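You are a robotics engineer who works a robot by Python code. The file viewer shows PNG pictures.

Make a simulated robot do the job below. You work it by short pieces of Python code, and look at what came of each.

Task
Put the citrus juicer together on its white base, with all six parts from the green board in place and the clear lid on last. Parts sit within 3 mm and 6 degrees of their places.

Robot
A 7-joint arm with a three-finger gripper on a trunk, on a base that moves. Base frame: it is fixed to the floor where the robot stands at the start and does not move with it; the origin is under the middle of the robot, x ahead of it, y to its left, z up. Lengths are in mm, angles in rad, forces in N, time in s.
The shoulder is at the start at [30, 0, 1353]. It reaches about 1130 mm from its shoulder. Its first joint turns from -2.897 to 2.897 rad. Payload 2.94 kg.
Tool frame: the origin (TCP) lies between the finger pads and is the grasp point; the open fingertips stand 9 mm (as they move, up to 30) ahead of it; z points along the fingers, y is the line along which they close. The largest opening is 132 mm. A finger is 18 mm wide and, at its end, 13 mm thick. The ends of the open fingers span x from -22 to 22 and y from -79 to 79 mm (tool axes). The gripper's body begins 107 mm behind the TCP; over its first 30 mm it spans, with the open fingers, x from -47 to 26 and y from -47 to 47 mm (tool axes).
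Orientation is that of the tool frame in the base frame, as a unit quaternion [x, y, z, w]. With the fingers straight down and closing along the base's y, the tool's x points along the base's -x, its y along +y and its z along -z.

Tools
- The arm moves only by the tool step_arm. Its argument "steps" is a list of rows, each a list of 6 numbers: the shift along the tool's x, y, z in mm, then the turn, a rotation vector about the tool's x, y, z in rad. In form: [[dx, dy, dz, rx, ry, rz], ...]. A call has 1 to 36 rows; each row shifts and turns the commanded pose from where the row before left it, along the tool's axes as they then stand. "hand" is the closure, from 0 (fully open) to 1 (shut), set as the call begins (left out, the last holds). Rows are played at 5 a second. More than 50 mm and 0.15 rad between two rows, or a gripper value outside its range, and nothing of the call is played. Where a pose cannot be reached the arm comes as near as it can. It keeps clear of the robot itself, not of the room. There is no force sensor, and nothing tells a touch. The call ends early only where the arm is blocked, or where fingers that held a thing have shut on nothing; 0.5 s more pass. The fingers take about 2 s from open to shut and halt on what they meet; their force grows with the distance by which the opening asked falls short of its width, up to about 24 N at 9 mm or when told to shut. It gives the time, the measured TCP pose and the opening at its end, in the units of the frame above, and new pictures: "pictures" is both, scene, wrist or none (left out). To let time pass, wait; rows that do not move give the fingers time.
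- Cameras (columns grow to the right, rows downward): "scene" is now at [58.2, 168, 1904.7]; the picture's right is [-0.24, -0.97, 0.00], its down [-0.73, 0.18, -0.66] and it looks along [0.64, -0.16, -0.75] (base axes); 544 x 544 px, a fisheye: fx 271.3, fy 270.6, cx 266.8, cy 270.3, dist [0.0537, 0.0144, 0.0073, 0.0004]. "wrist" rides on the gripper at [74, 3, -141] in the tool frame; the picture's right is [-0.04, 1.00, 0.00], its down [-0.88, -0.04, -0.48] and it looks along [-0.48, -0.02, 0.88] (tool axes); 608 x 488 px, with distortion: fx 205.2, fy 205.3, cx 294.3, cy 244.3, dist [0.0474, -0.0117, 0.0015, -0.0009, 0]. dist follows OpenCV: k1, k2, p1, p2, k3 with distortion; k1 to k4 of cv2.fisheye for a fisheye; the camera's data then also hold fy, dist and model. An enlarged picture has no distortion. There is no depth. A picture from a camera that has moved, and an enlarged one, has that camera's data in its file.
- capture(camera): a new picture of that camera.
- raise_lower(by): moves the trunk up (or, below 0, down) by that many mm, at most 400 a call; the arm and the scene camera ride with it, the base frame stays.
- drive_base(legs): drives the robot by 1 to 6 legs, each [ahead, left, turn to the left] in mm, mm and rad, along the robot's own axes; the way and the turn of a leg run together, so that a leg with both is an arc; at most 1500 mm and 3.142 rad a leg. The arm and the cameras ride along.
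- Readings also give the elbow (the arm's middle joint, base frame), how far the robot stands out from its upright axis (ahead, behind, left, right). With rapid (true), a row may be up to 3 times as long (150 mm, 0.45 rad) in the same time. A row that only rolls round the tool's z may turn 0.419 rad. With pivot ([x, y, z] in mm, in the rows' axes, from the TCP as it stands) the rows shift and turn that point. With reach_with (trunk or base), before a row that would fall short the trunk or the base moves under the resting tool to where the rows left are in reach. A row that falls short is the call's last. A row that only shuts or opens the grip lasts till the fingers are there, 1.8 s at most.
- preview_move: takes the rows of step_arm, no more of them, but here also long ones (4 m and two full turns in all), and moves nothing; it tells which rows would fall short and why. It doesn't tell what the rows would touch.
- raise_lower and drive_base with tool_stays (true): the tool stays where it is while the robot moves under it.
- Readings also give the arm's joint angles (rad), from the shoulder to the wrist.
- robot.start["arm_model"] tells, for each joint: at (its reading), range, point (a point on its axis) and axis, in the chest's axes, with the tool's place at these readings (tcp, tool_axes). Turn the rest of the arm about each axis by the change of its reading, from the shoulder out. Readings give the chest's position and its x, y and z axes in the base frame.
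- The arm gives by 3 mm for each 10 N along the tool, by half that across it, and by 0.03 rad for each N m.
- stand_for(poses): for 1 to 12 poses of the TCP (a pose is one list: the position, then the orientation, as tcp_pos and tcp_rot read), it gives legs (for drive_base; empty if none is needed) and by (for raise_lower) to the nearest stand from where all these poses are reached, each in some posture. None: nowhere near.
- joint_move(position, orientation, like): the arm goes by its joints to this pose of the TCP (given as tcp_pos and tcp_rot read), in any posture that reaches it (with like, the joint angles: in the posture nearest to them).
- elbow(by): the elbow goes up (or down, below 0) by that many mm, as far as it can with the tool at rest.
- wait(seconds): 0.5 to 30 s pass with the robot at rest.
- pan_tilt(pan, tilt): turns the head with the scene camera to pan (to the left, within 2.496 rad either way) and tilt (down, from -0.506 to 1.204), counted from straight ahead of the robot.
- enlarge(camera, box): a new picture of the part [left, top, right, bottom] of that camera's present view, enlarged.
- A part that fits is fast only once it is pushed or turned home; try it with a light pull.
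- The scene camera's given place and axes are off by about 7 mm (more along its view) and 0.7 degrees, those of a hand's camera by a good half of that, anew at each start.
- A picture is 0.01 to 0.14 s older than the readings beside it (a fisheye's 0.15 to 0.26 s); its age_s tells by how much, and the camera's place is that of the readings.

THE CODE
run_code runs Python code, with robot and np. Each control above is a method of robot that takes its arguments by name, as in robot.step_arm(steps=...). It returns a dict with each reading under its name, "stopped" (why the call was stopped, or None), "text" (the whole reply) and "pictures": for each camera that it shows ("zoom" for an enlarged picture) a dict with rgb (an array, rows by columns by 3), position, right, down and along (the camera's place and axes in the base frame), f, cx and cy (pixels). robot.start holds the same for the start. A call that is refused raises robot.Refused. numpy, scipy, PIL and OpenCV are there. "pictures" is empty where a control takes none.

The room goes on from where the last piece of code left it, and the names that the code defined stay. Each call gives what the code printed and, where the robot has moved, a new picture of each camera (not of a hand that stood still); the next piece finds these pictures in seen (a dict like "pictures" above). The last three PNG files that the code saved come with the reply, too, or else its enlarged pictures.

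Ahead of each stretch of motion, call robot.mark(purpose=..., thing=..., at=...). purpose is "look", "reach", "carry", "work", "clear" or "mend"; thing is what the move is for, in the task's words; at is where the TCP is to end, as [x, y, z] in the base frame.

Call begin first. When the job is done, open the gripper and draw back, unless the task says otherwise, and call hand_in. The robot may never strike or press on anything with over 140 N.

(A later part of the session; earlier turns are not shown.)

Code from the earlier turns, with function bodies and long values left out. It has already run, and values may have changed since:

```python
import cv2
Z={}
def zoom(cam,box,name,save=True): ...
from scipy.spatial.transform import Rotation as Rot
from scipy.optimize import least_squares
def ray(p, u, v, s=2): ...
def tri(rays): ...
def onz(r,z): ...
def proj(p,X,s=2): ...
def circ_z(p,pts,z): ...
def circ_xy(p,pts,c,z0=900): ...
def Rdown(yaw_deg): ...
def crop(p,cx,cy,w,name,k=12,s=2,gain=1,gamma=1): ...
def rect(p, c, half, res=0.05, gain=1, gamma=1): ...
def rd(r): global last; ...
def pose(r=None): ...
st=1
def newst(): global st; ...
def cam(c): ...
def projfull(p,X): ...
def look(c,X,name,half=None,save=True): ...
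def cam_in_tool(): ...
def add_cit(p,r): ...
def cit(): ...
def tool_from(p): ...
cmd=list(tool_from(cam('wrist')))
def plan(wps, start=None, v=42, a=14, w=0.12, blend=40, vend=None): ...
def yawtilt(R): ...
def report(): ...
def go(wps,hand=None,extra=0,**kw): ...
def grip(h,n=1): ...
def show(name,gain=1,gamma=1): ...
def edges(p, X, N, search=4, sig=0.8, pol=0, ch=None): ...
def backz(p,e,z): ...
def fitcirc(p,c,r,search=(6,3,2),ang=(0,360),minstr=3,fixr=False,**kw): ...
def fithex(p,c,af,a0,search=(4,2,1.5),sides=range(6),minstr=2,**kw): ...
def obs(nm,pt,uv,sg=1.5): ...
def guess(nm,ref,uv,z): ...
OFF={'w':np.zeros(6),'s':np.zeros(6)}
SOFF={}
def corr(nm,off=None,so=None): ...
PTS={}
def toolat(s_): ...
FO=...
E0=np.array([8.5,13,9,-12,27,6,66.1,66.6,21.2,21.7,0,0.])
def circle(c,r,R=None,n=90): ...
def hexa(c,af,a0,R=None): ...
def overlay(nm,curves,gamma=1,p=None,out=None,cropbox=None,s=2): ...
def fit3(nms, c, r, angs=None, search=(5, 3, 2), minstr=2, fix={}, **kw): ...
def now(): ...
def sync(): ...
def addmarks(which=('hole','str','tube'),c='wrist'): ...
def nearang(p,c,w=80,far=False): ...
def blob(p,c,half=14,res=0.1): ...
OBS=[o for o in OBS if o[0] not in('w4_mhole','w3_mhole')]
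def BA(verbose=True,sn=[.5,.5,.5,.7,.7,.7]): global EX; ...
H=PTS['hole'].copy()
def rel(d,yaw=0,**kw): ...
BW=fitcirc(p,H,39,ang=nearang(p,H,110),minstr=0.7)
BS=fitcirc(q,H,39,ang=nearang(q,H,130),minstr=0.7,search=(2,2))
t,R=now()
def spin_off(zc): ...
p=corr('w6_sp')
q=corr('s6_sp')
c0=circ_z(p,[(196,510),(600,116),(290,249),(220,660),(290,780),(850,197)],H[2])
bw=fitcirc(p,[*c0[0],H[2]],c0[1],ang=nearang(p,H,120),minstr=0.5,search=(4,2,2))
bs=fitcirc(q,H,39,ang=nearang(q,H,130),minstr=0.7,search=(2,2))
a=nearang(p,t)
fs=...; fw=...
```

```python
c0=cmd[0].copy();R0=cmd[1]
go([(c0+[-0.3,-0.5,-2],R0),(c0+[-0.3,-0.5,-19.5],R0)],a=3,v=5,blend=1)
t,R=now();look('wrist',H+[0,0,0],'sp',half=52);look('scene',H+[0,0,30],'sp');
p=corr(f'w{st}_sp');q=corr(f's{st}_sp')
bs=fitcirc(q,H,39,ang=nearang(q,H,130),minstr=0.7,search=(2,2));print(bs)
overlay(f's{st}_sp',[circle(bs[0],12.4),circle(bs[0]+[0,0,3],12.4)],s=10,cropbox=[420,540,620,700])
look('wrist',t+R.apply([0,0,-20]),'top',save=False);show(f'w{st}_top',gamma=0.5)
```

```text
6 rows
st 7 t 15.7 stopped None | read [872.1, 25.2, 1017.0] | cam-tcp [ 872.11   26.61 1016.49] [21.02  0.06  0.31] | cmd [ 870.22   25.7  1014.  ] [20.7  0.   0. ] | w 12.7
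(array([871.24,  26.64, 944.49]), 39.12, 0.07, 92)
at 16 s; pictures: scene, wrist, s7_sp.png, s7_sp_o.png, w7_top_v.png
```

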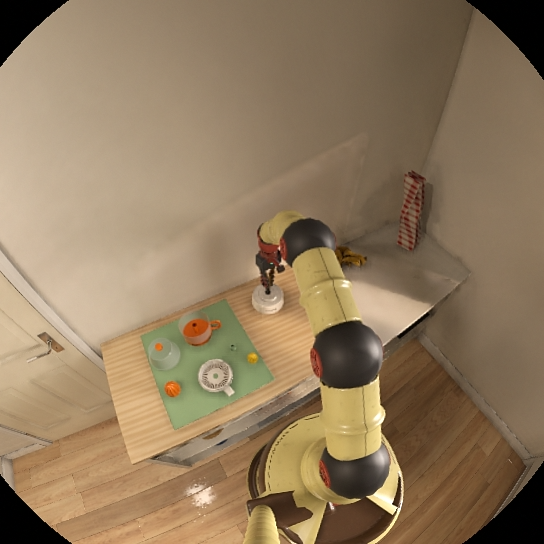

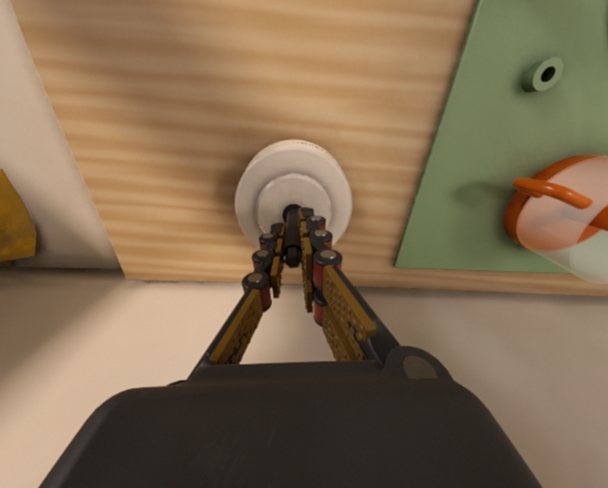

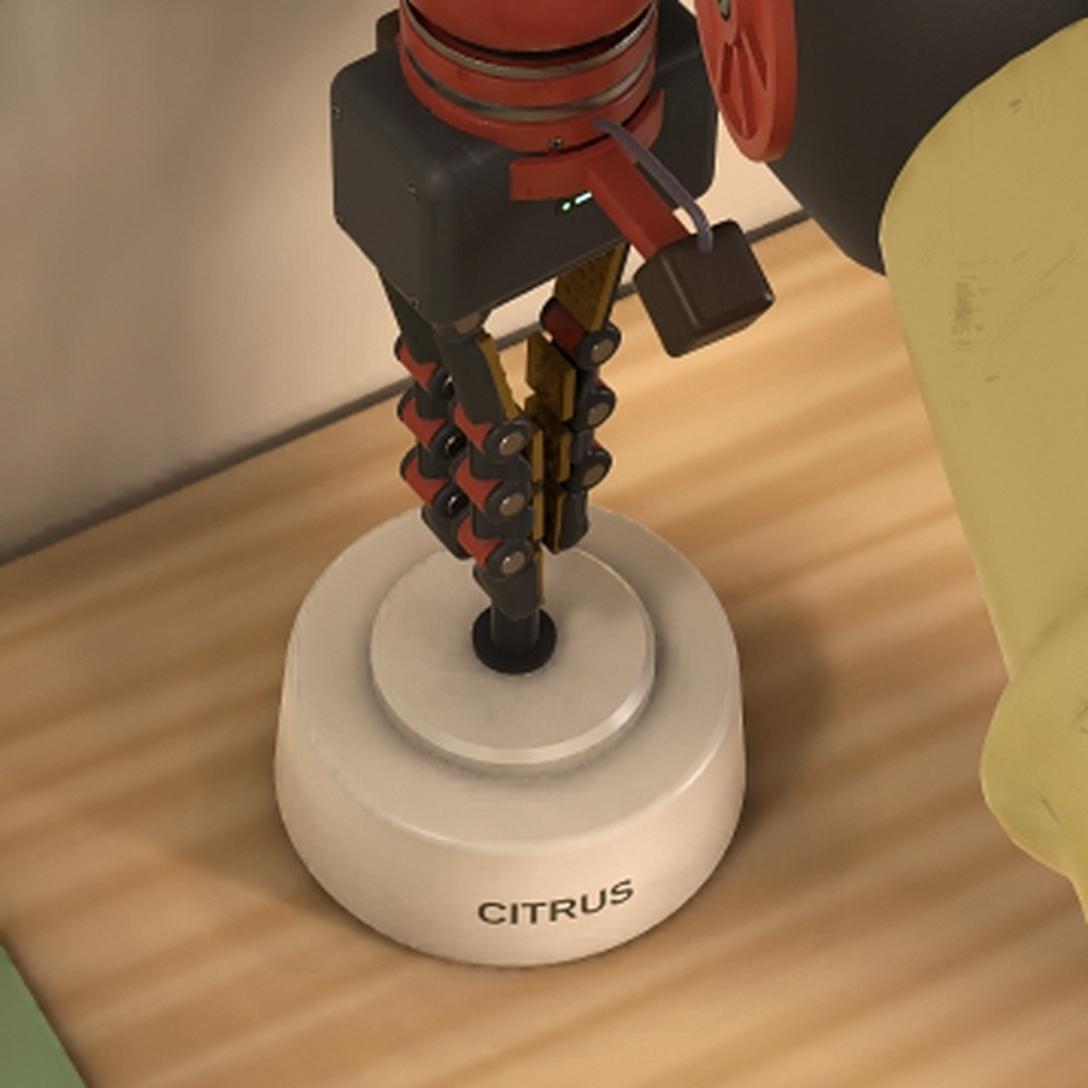

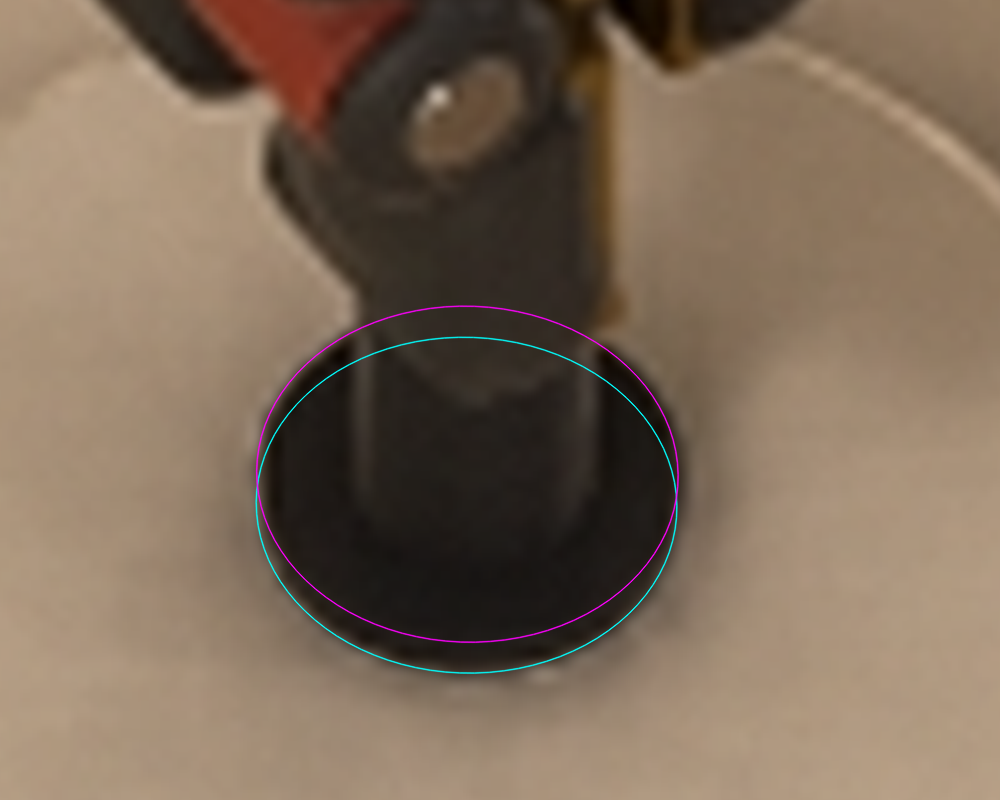

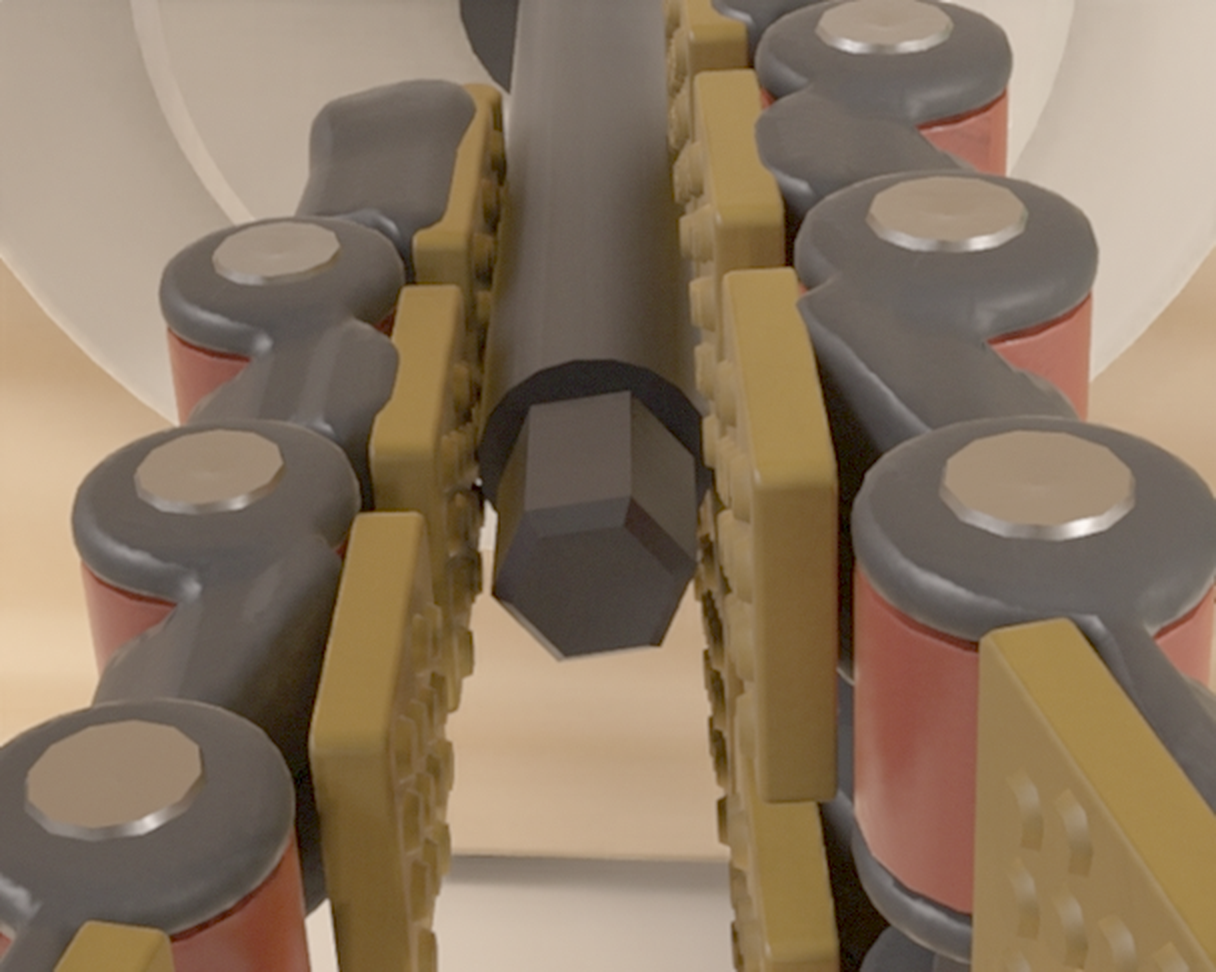

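```python
J=PTS['tube'].copy();S=PTS['str'].copy()
q=corr('s_jug')
print('rim',circ_xy(q,[(127,340),(200,185),(400,113),(520,152),(582,260),(500,407),(300,481),(200,455)],J))
print('floor',circ_xy(q,[(200,430),(280,295),(430,245),(540,275),(604,400),(520,530),(370,584),(250,552)],J))
print('bottom',circ_xy(q,[(240,562),(300,604),(380,616),(480,592),(570,527),(616,430)],J))
q=corr('w5_jug')
print('rim out',circ_xy(q,[(529,740),(570,855),(740,912),(1000,850),(610,520),(800,335)],J))
print('rim in',circ_xy(q,[(547,730),(606,567),(700,443),(860,311),(1030,238)],J))
print('floor',circ_xy(q,[(294,600),(350,443),(470,767),(760,195),(932,350),(700,677)],J))
print('bottom',circ_xy(q,[(233,570),(290,408),(450,260),(660,190),(270,685)],J))
print('tube out',fitcirc(q,J,11.4))
print('handle top root',tri([ray(corr('w5_jug'),590,453),ray(corr('w1_jug'),592,574)]),'corner',tri([ray(corr('w2_fing'),655,850),ray(corr('s1_sp'),385,135)]))
q=corr('w1_str')
print('str rim out',circ_xy(q,[(364,690),(420,835),(570,870),(800,790),(1046,390),(990,260),(860,220),(650,280)],S))
print('str rim in',circ_xy(q,[(383,690),(570,856),(1027,390),(860,241)],S))
print('str rim foot',circ_xy(q,[(326,690),(365,800),(400,490),(560,325)],S))
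print('flange bottom',circ_xy(q,[(277,700),(320,825),(480,890),(340,510),(450,365)],S))
print('flange top',circ_xy(q,[(291,700),(830,185),(950,220),(355,515)],S))
show('w2_strall');show('w3_strall');show('w4_jug')
```

```text
rim (array([967.97,  64.99]), np.float64(1.23))
floor (array([904.83,  61.02]), np.float64(1.64))
bottom (array([887.07,  61.57]), np.float64(0.24))
rim out (array([968.29,  65.38]), np.float64(1.14))
rim in (array([855.95,  91.48]), np.float64(37.2))
floor (array([903.7 ,  60.32]), np.float64(2.17))
bottom (array([885.24,  60.53]), np.float64(0.53))
tube out (array([770.33, 356.35, 955.92]), 11.45, 0.02, 117)
handle top root (array([767.26, 294.09, 954.9 ]), [0.77, 0.77]) corner (array([768.23, 257.4 , 947.1 ]), [1.08, 1.08])
str rim out (array([909.8 ,  61.36]), np.float64(2.46))
str rim in (array([909.66,  57.41]), np.float64(0.47))
str rim foot (array([899.6 ,  59.42]), np.float64(0.6))
flange bottom (array([897.89,  67.56]), np.float64(0.61))
flange top (array([900.18,  66.5 ]), np.float64(0.81))
at 16 s; pictures: w2_strall_v.png, w3_strall_v.png, w4_jug_v.png
```

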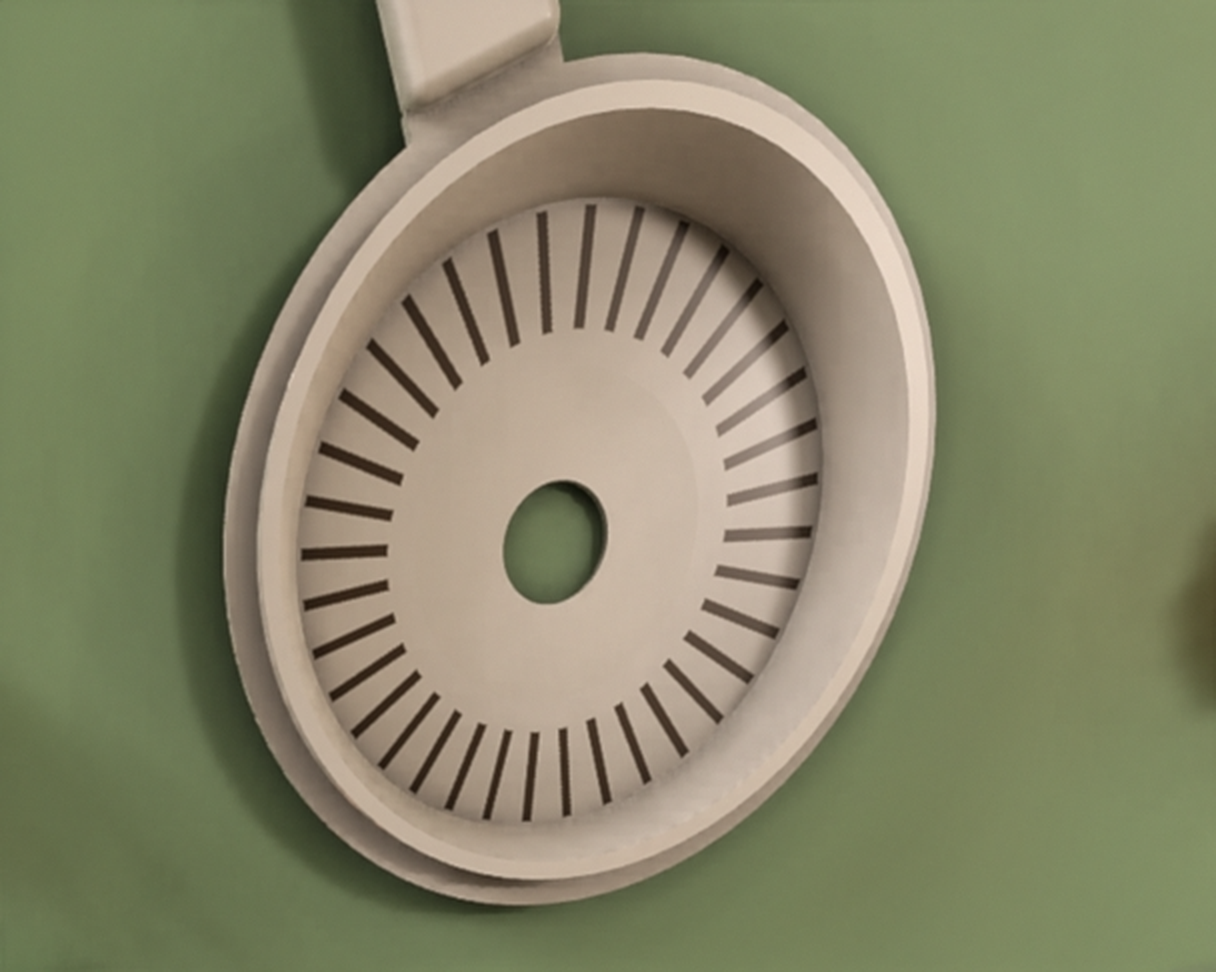

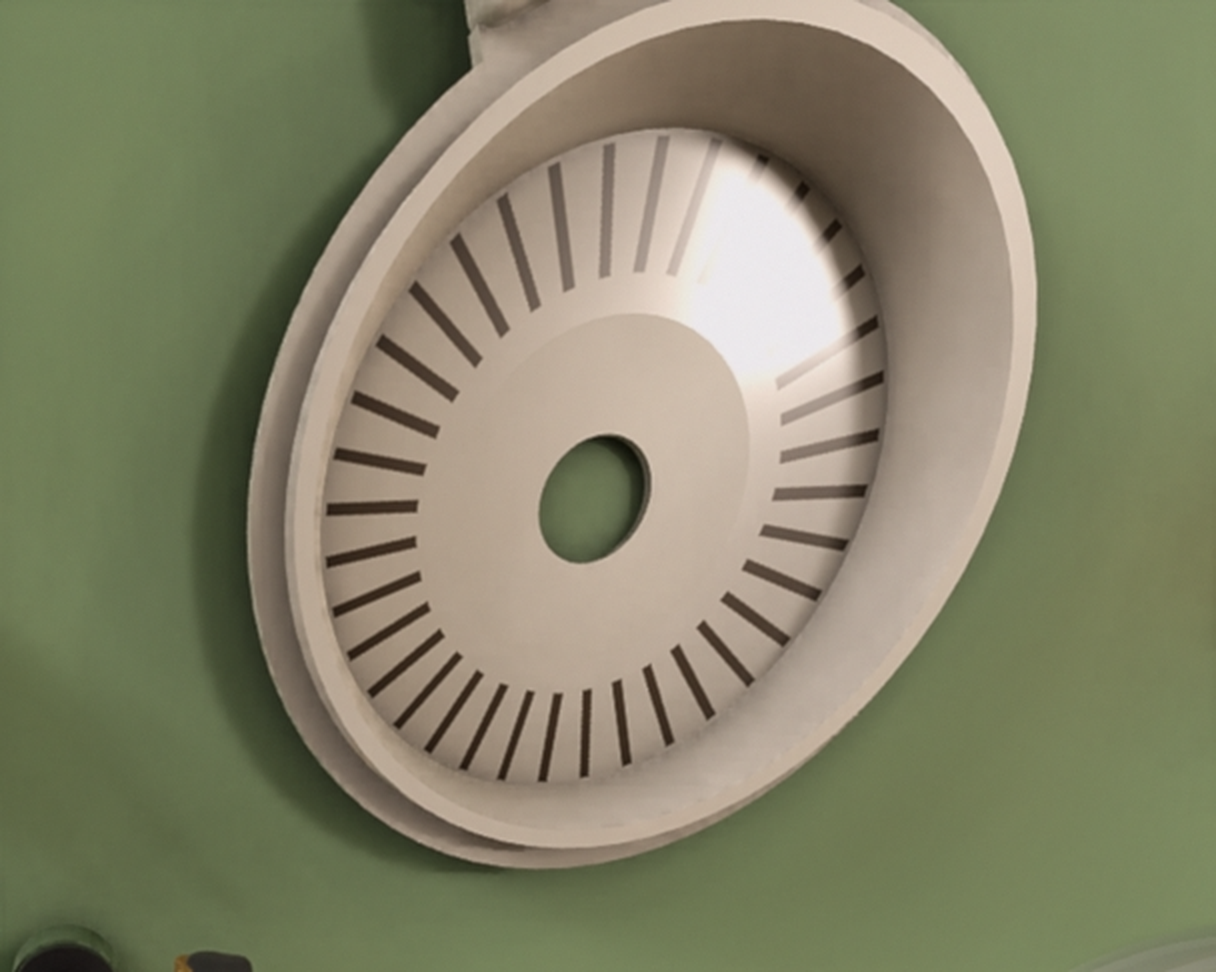

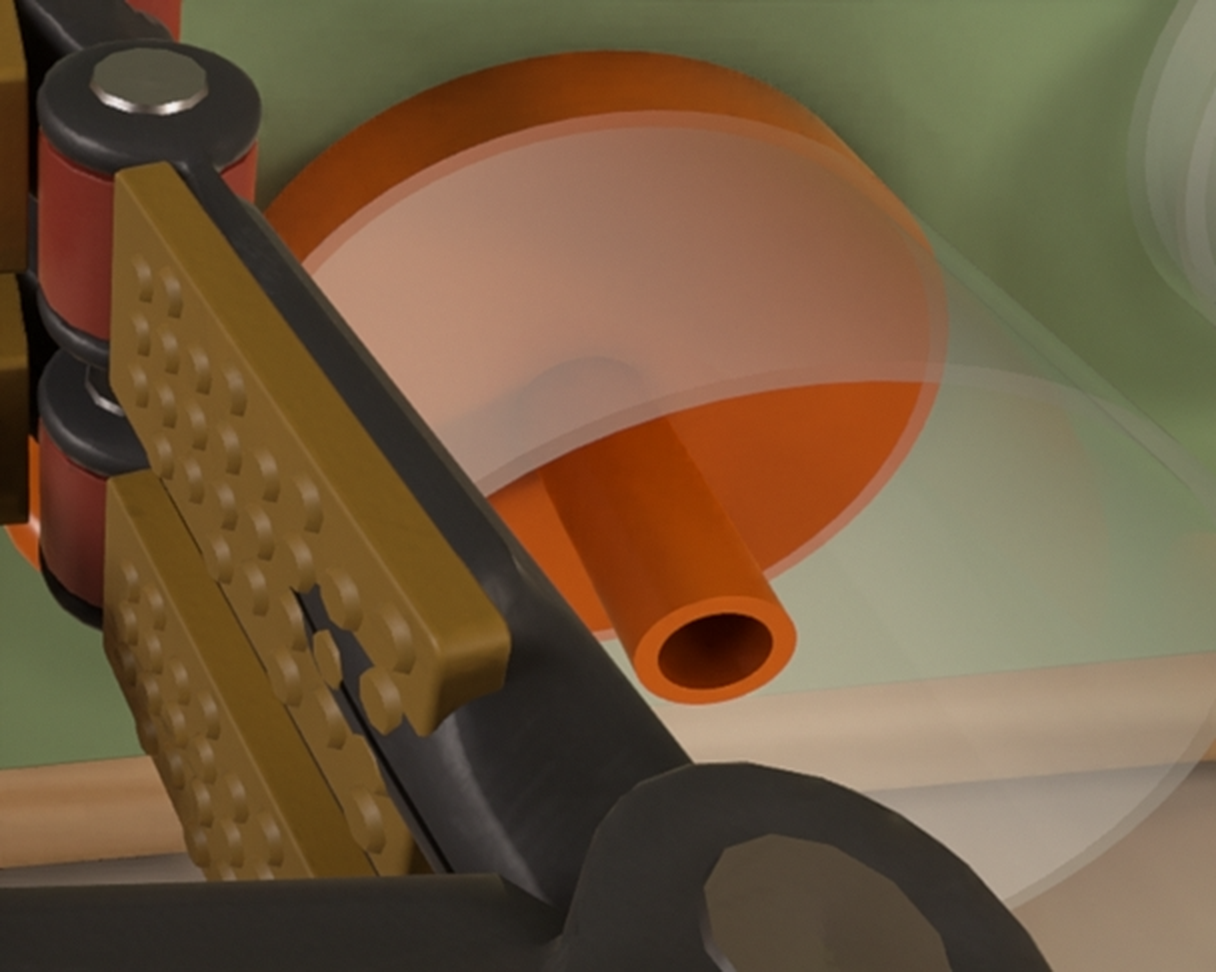

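```python
look('wrist',H+[0,0,-20],'baseall',half=80,save=False);look('wrist',[674,221,899],'holder',save=False)
def go(wps,hand=None,extra=0,pre=0,**kw):
    rows=[[0]*6]*pre+plan(wps,**kw)+[[0]*6]*extra
    args=dict(steps=rows)
    if hand is not None: args['hand']=hand
    r=rd(robot.step_arm(**args))
    cmd[0]=np.array(wps[-1][0],float);cmd[1]=wps[-1][1]
    newst();add_cit(cam('wrist'),r);print(len(rows),'rows');report()
    if r['stopped']: print(r['text'])
    return r
robot.mark(purpose='clear',thing='spindle',at=[871,26,1092])
grip(0.68)
if last['gripper_width']>35:
    rel([0,0,78],a=12,v=30)
look('wrist',H+[0,0,50],'sp',half=52);look('scene',H+[0,0,30],'sp');look('wrist',H+[0,0,-20],'baseall',half=62);look('wrist',[674,221,899],'holder',save=False);
```

```text
st 8 t 17.6 stopped None | read [872.5, 26.8, 1015.4] | cam-tcp [ 871.26   26.7  1014.63] [20.99  0.17  0.31] | cmd [ 870.22   25.7  1014.  ] [20.7  0.   0. ] | w 42.3
5 rows
st 9 t 19.0 stopped None | read [870.8, 28.2, 1092.3] | cam-tcp [ 870.26   27.68 1092.09] [20.99  0.07  0.27] | cmd [ 870.22   25.7  1092.  ] [20.7  0.   0. ] | w 42.3
at 19 s; pictures: scene, wrist, w9_sp.png, s9_sp.png, w9_baseall.png
```

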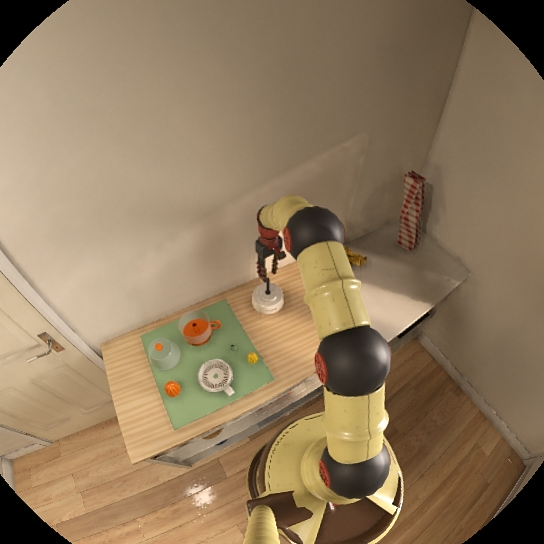

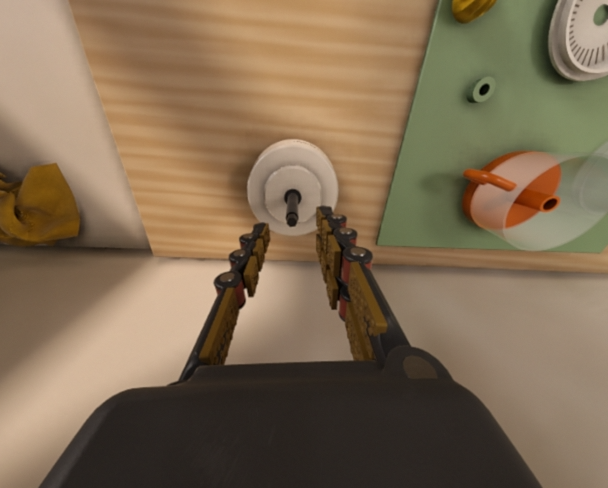

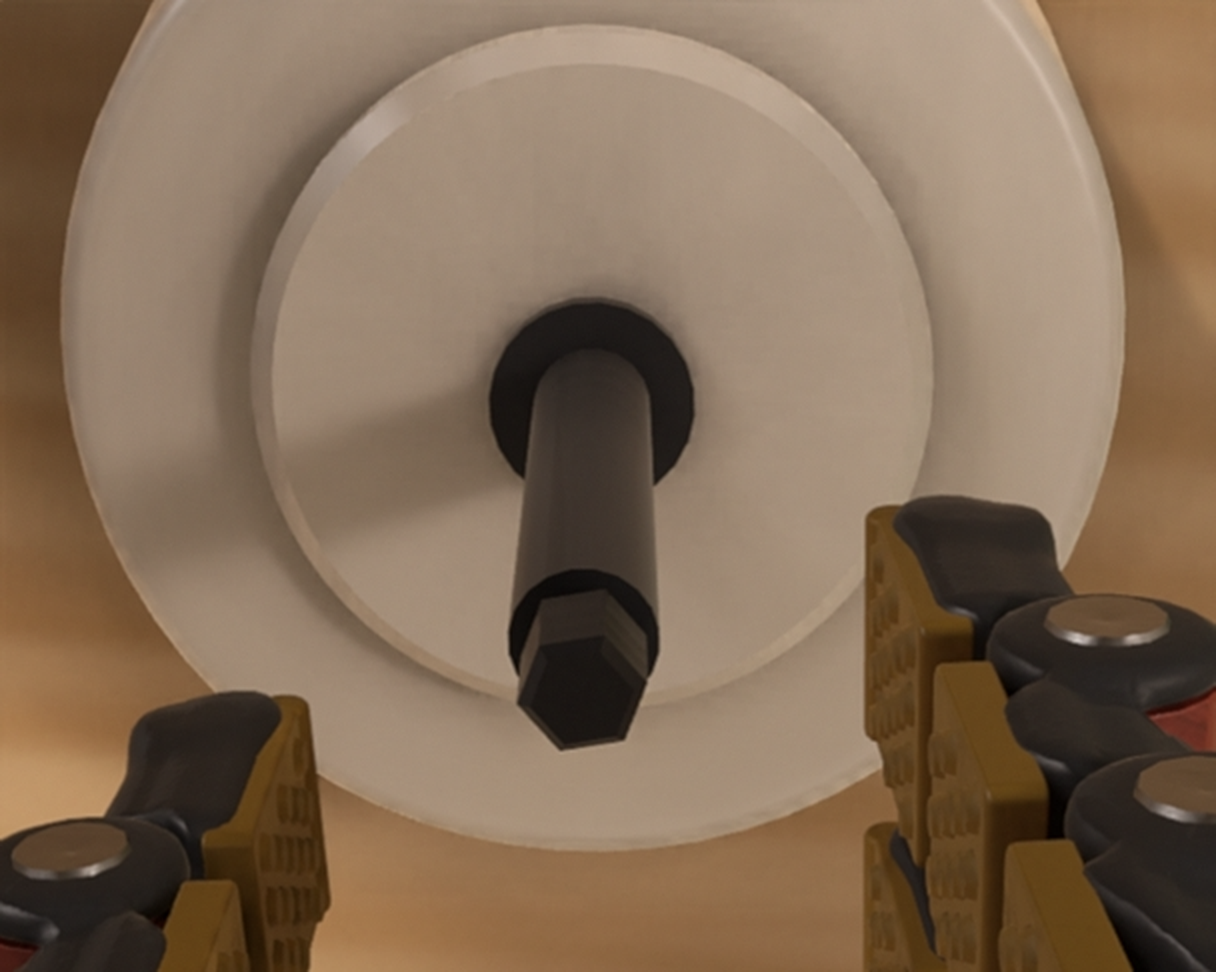

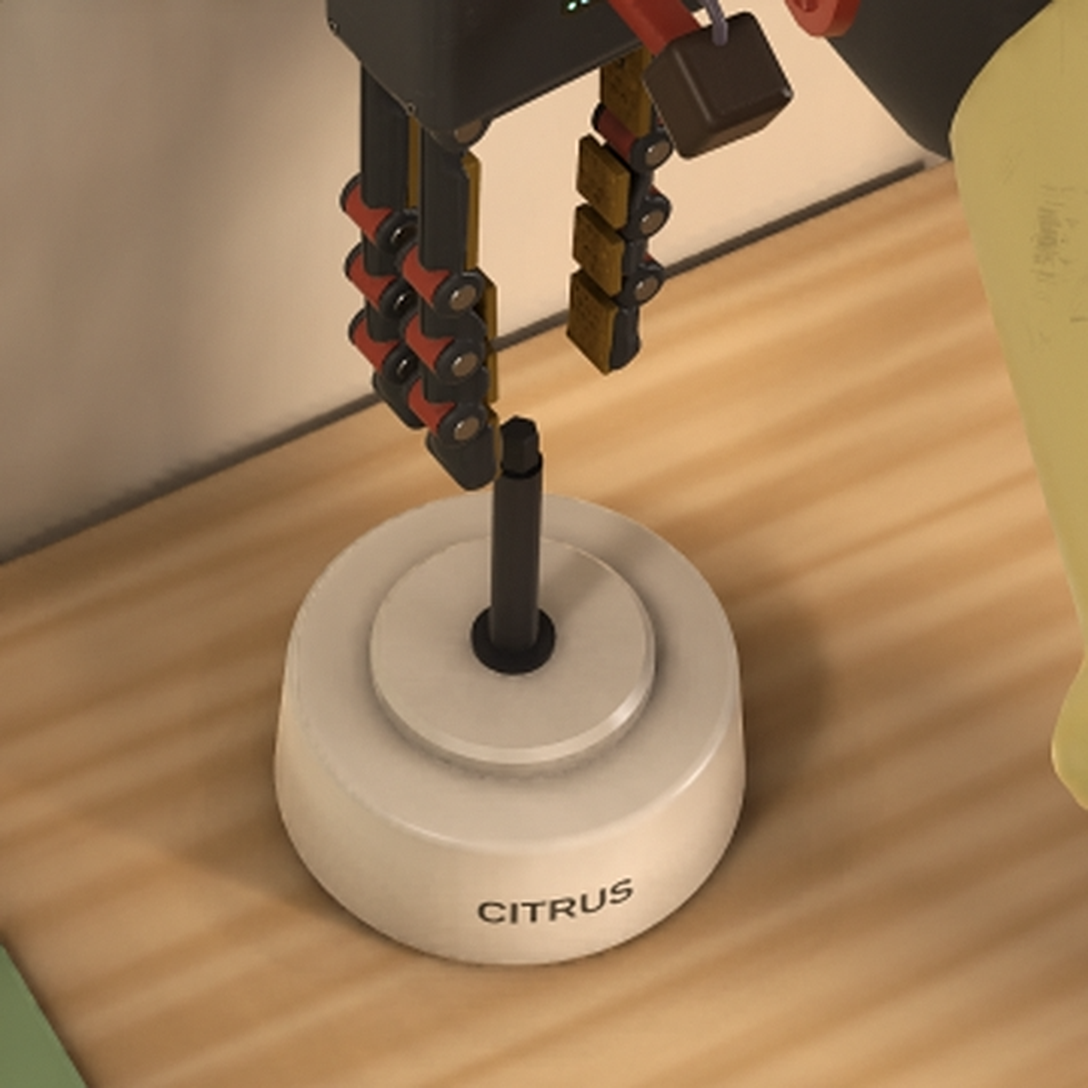

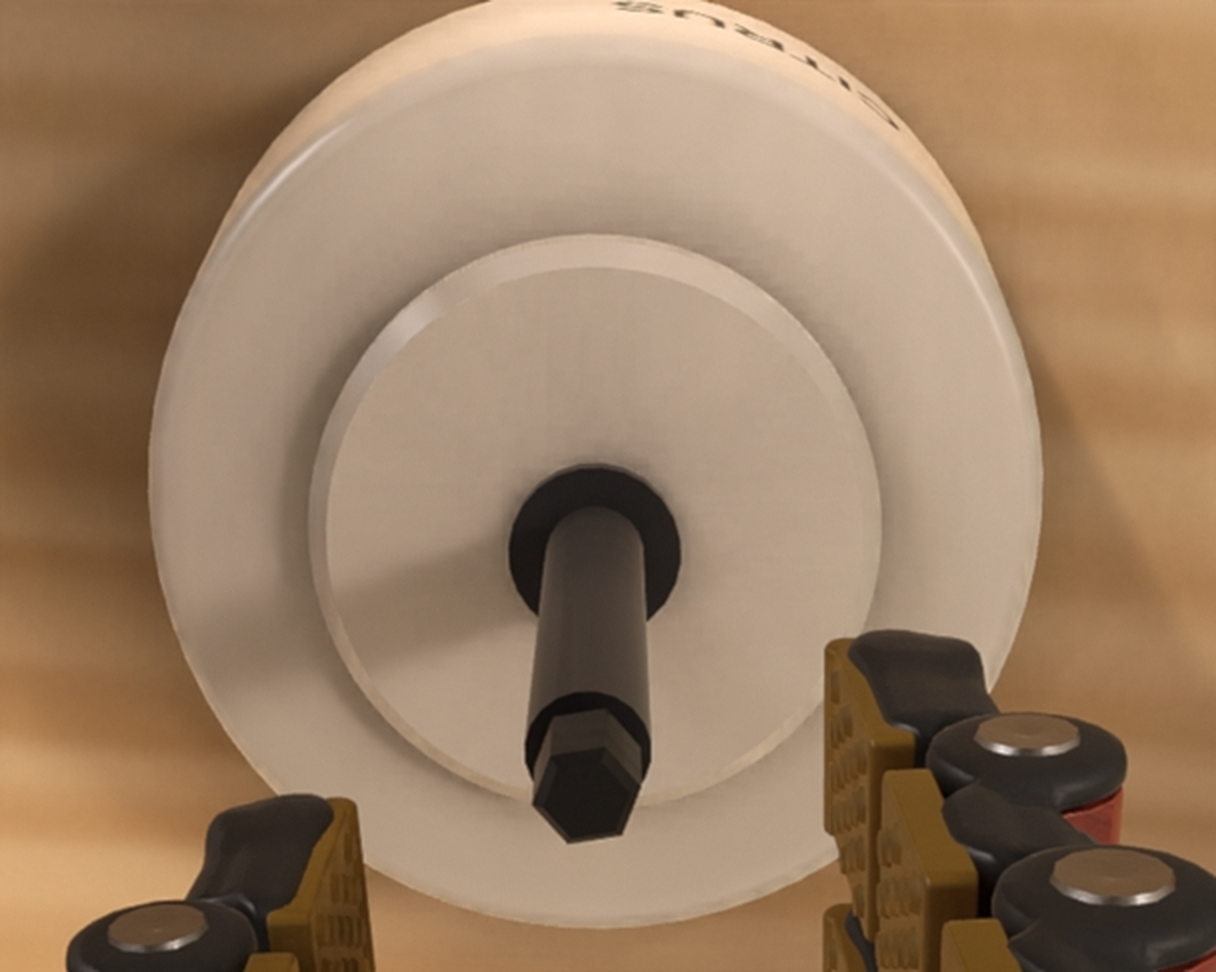

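```python
look('wrist',H+[-25,-10,-20],'base2',half=70,save=False)
p=corr('w9_sp');c0=circ_z(p,[(272,380),(592,64),(380,140),(330,580),(830,160)],H[2])
bw=fitcirc(p,[*c0[0],H[2]],c0[1],ang=nearang(p,H,130),minstr=0.5,search=(4,2,2));print('boss',bw)
print('shoulder',fitcirc(p,backz(p,[(584,641)],1028)[0],6.9,ang=nearang(p,H,85),minstr=0.7))
V=backz(p,[(541,645),(604,634),(647,679),(627,740),(563,751),(517,704)],1040);print('hex',V.mean(0),(np.degrees(np.arctan2(*(V-V.mean(0))[:,1::-1].T))%60).mean()-60)
q=corr('s9_sp');print('top',tri([ray(q,520,430),ray(p,583,697)]))
print('base bottom',fit3(['w9_base2','w7_baseall','w2_baseall','s9_sp'],[H[0],H[1],880],71.5,['near']*4,search=(10,5,3,2)))
for nm in ['w5_holder','w7_holder','w9_holder']:
    p=corr(nm);f=fitcirc(p,blob(p,[674,221.5,898.5]),6.3);print(nm,f)
robot.mark(purpose='reach',thing='jug',at=[770.4,356.7,945])
sync()
go([([J[0],J[1],1070],Rdown(45)),([J[0],J[1],945],Rdown(45))],blend=55,a=12,v=40,vend=7)
t,R=now();look('wrist',t+R.apply([0,0,10]),'tube',half=50)
p=corr(f'w{st}_tube');f=fitcirc(p,J,8.1,search=(14,5,2));print(f,R.inv().apply(f[0]-t));f=fitcirc(p,f[0],11.45,ang=nearang(p,J,80,True),search=(8,4,2));print(f,R.inv().apply(f[0]-t))
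```

```text
boss (array([871.89,  28.19, 944.49]), 40.12, 0.16, 78)
shoulder (array([ 870.54,   26.82, 1028.  ]), 6.92, 0.02, 120)
hex [ 870.62   27.   1040.  ] -20.487675369618493
top (array([ 870.2 ,   26.78, 1041.84]), [0.15, 0.15])
base bottom (array([871.31,  26.9 , 882.31,  71.78]), 0.161, [94, 69, 76, 100])
w5_holder (array([674.37, 221.19, 898.5 ]), 6.29, 0.01, 120)
w7_holder (array([674.94, 220.26, 898.5 ]), 6.26, 0.01, 120)
w9_holder (array([674.  , 220.93, 898.5 ]), 6.27, 0.01, 120)
16 rows
st 10 t 22.7 stopped None | read [772.2, 356.8, 944.6] | cam-tcp [772.26 355.57 944.29] [44.98 -0.08  0.21] | cmd [770.43 356.72 945.  ] [45.  0.  0.] | w 42.3
(array([767.73, 352.73, 955.92]), 10.36, 0.1, 11) [  5.23   1.15 -11.62]
(array([765.32, 349.13, 955.92]), 14.51, 0.12, 23) [  9.49   0.31 -11.61]
at 23 s; pictures: scene, wrist, w10_tube.png
```

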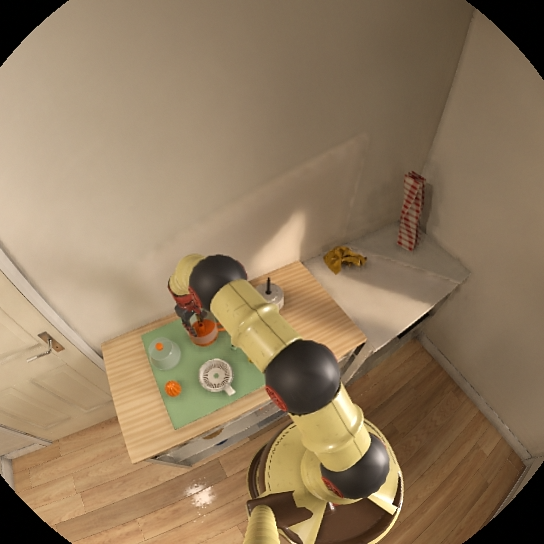

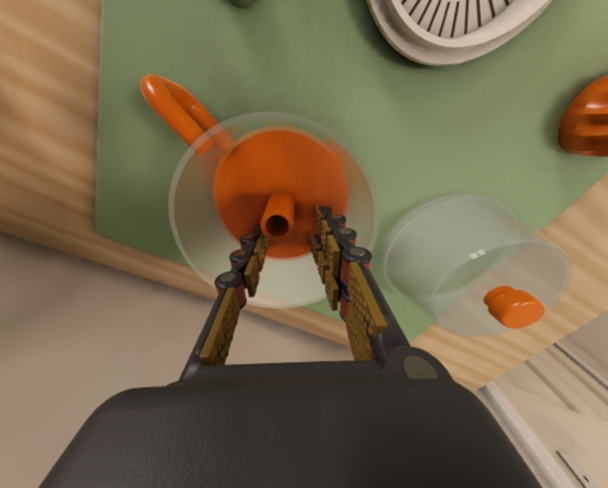

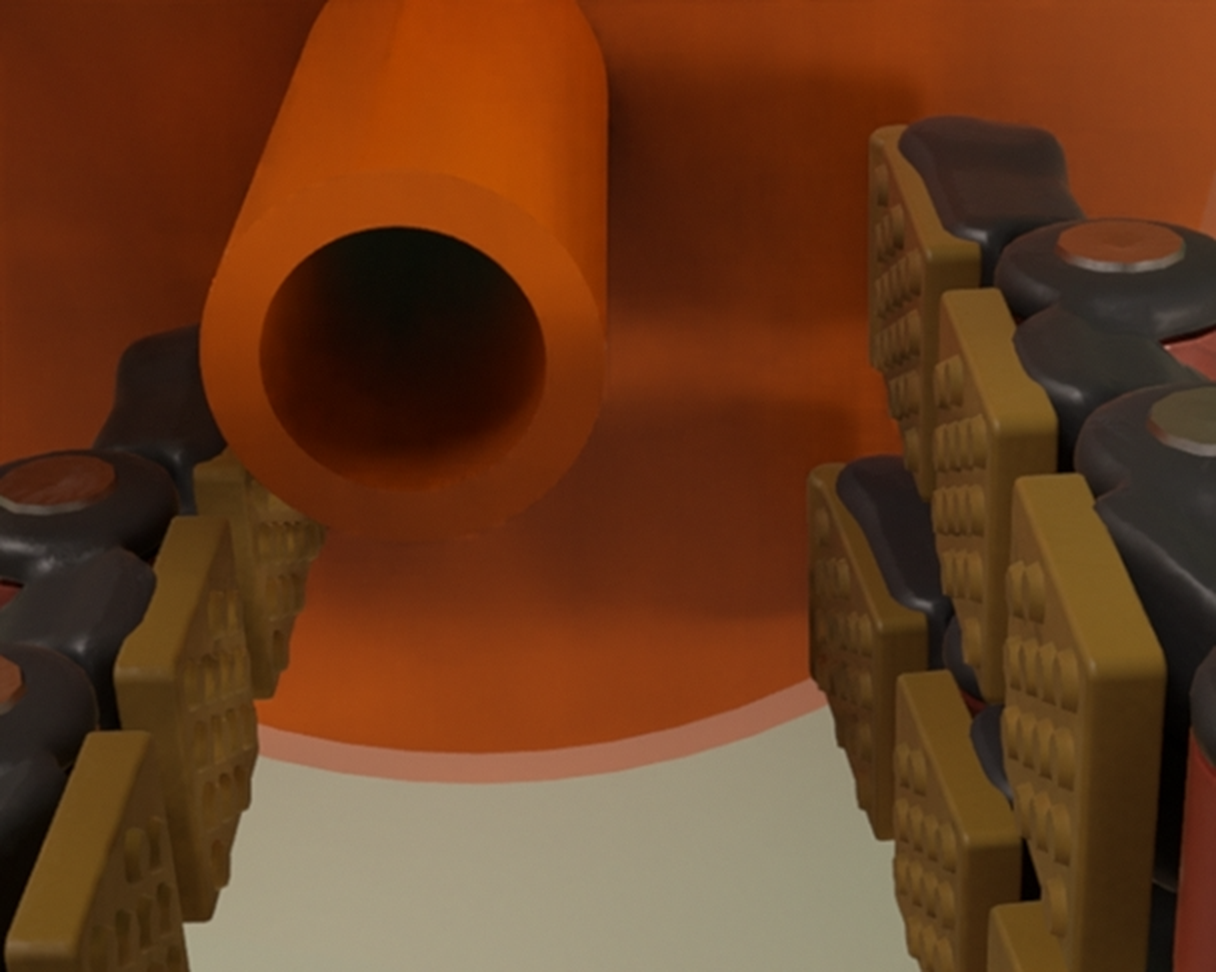

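```python
look('scene',[765,340,930],'jug');look('wrist',t+R.apply([20,-10,20]),'jug',half=150);look('wrist',t+R.apply([-15,35,-15]),'far',half=50)
p=corr('w10_tube');f=fitcirc(p,backz(p,[(403,356)],J[2])[0],8.1,search=(14,5,2),minstr=1);print(f,R.inv().apply(f[0]-t))
print(last['text'])
```

```text
(array([762.  , 332.56, 955.92]), 8.07, 0.01, 116) [ 23.55  -9.06 -11.55]
time_s: 22.7
tcp_pos: [772.2, 356.8, 944.6]
tcp_rot: [-0.383, 0.924, -0.002, 0.001]
gripper_width: 42.3
joint angles: [-0.45, 0.867, 0.475, 1.098, -0.005, 0.696, -0.332]
elbow: [495.6, 224.1, 1508.9]
joints allow a turn about the tool's z of: [3.316, -2.618]
trunk travel left (down, up): [-416.0, 124.0]
robot x, y, heading: [108.7, 52.7, 0.001]
stands out: [729.0, 301.0, 367.0, 270.0]
chest position: [114.8, 54.4, 1350.7]
chest axes: [[1.0, -0.0002, -0.0058], [0.0002, 1.0, -0.0032], [0.0058, 0.0032, 1.0]]
head pan, tilt: [-0.246, 0.843]
at 23 s; pictures: s10_jug.png, w10_jug.png, w10_far.png
```

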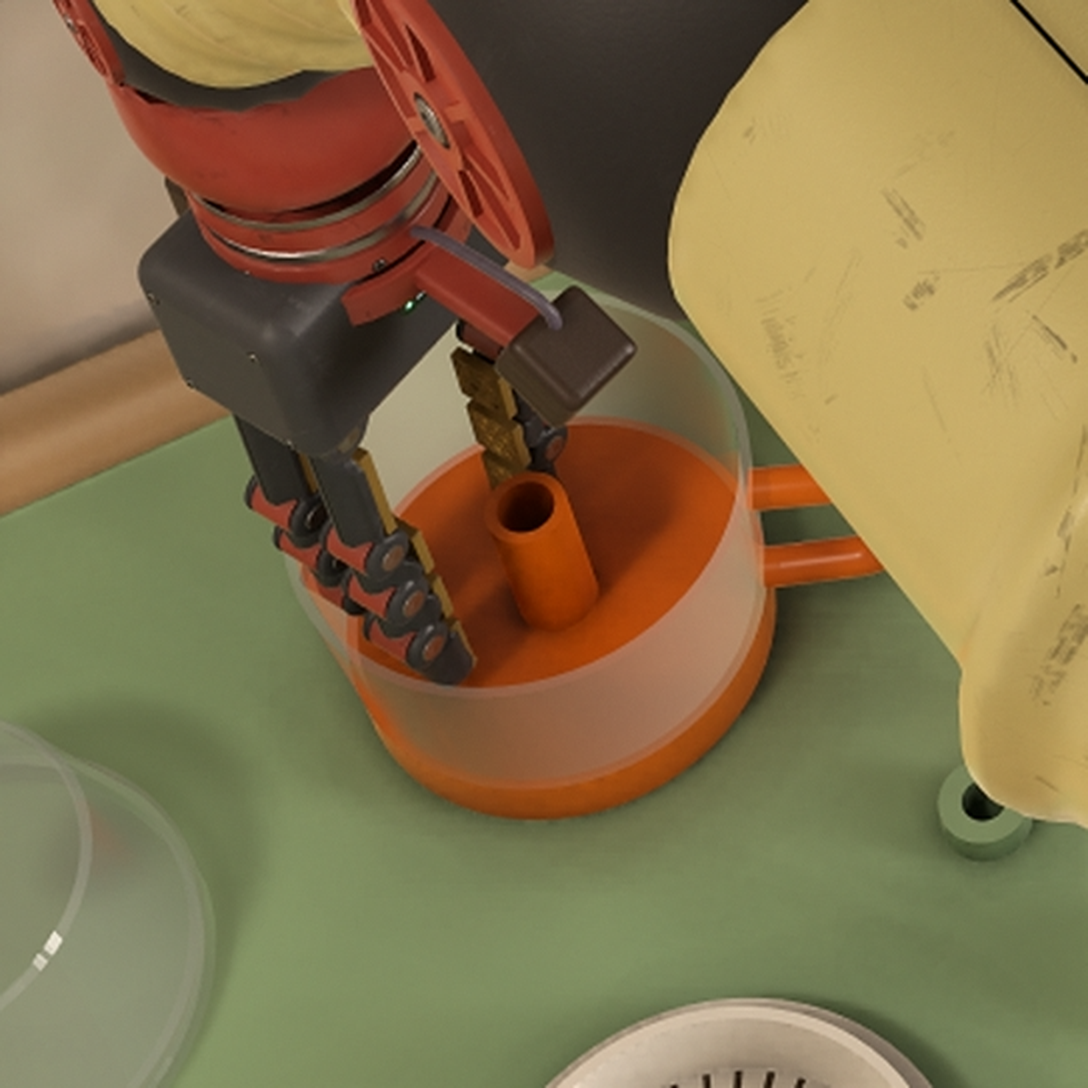

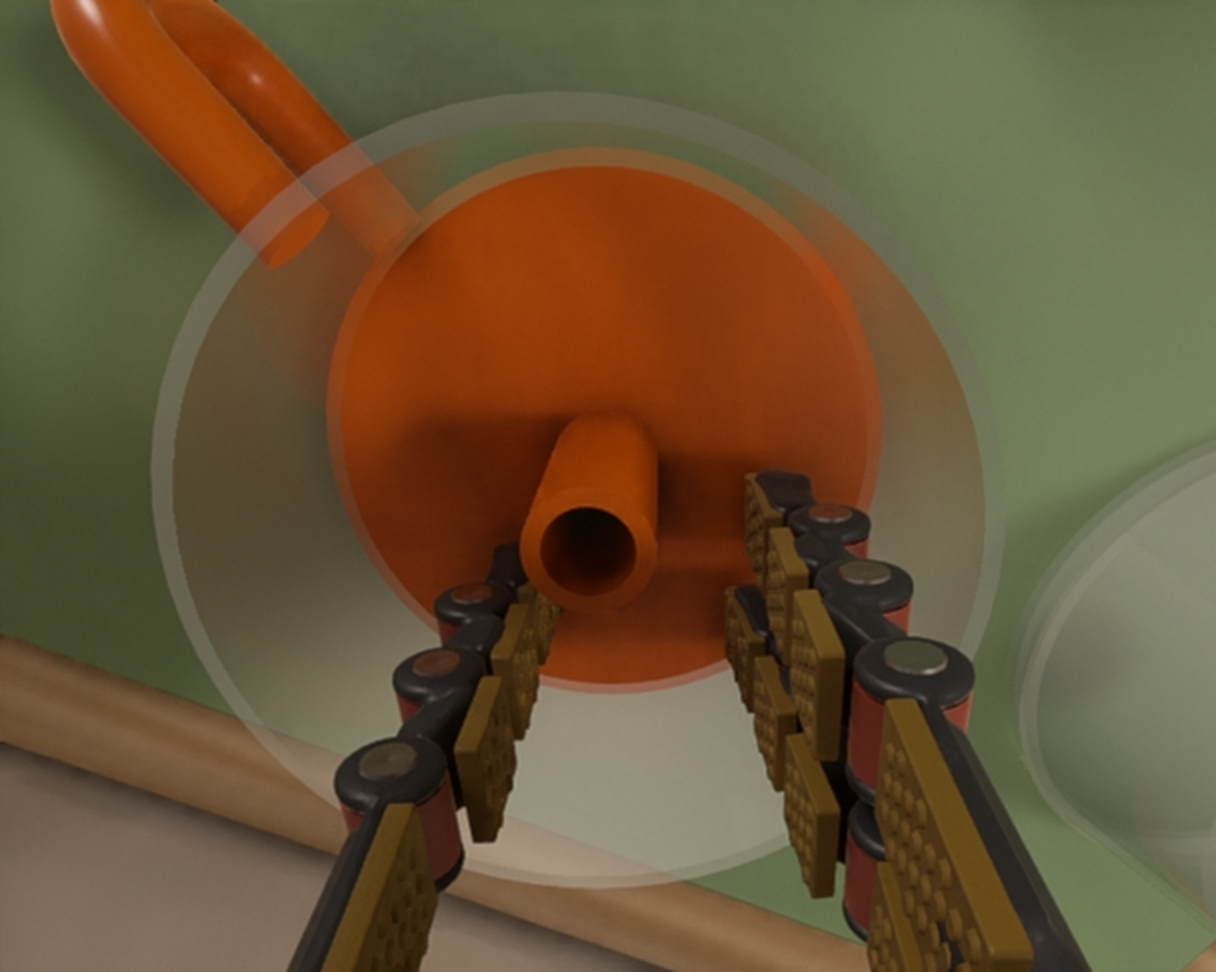

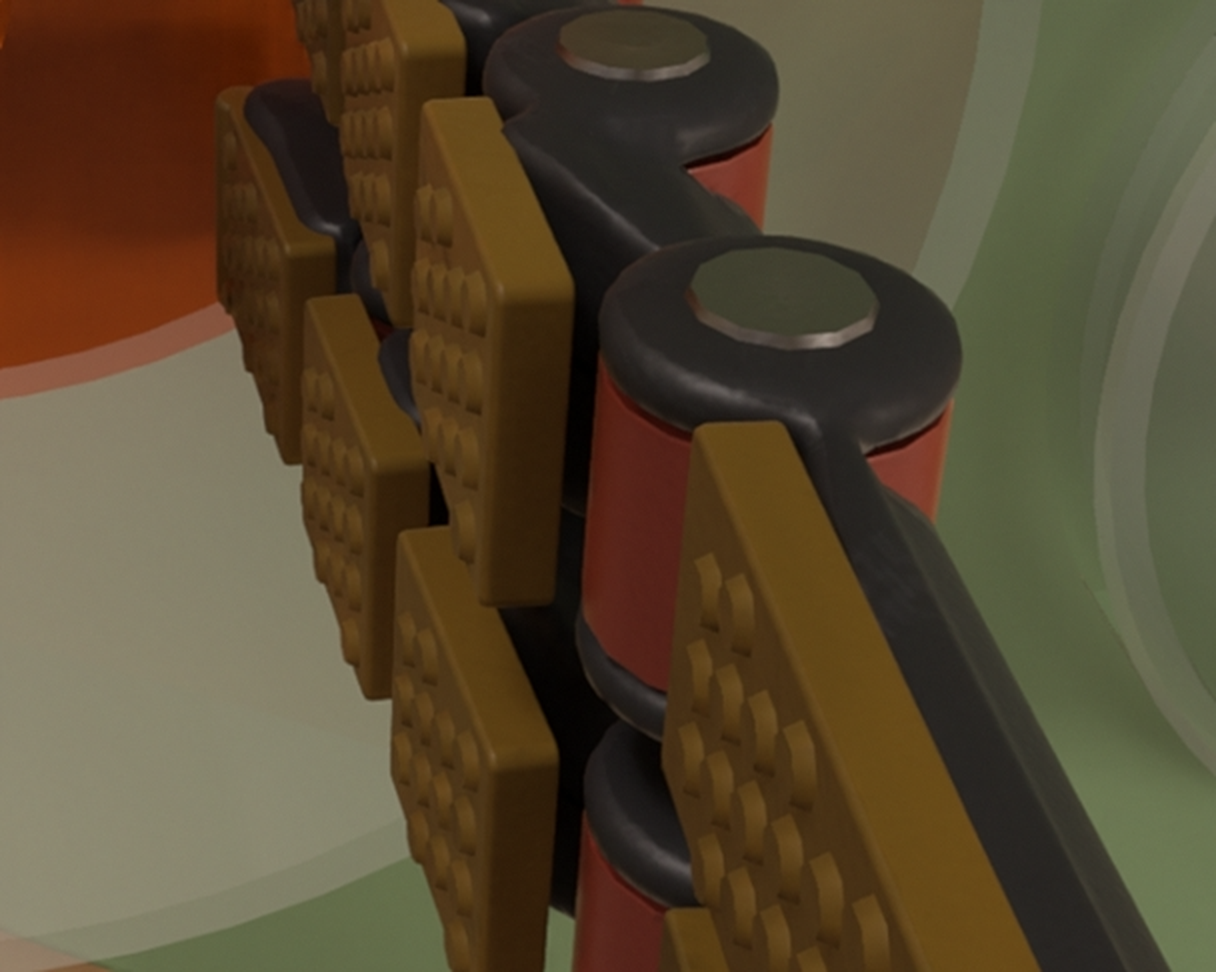

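```python
J=f[0].copy()
OBS=[o for o in OBS if Z[o[0]]['st']<10]
robot.mark(purpose='mend',thing='jug',at=[762,332.6,945])
sync()
go([([J[0],J[1],945],Rdown(45))],a=4,v=10)
def tube_now():
    t,R=now();look('wrist',t+R.apply([0,0,10]),'tube',half=50)
    p=corr(f'w{st}_tube');f=fitcirc(p,blob(p,t+R.apply([0,0,-11]),half=11),8.1,search=(25,8,3,2),minstr=1);print(f,R.inv().apply(f[0]-t));return f
f=tube_now()
```

```text
5 rows
st 11 t 24.1 stopped None | read [762.1, 335.1, 946.7] | cam-tcp [762.43 333.5  945.15] [45.03 -0.26 -0.29] | cmd [762.   332.56 945.  ] [45.  0.  0.] | w 42.3
(array([762.86, 334.03, 956.15]), 8.07, 0.01, 120) [ -0.75   0.07 -10.99]
at 24 s; pictures: scene, wrist, w11_tube.png
```

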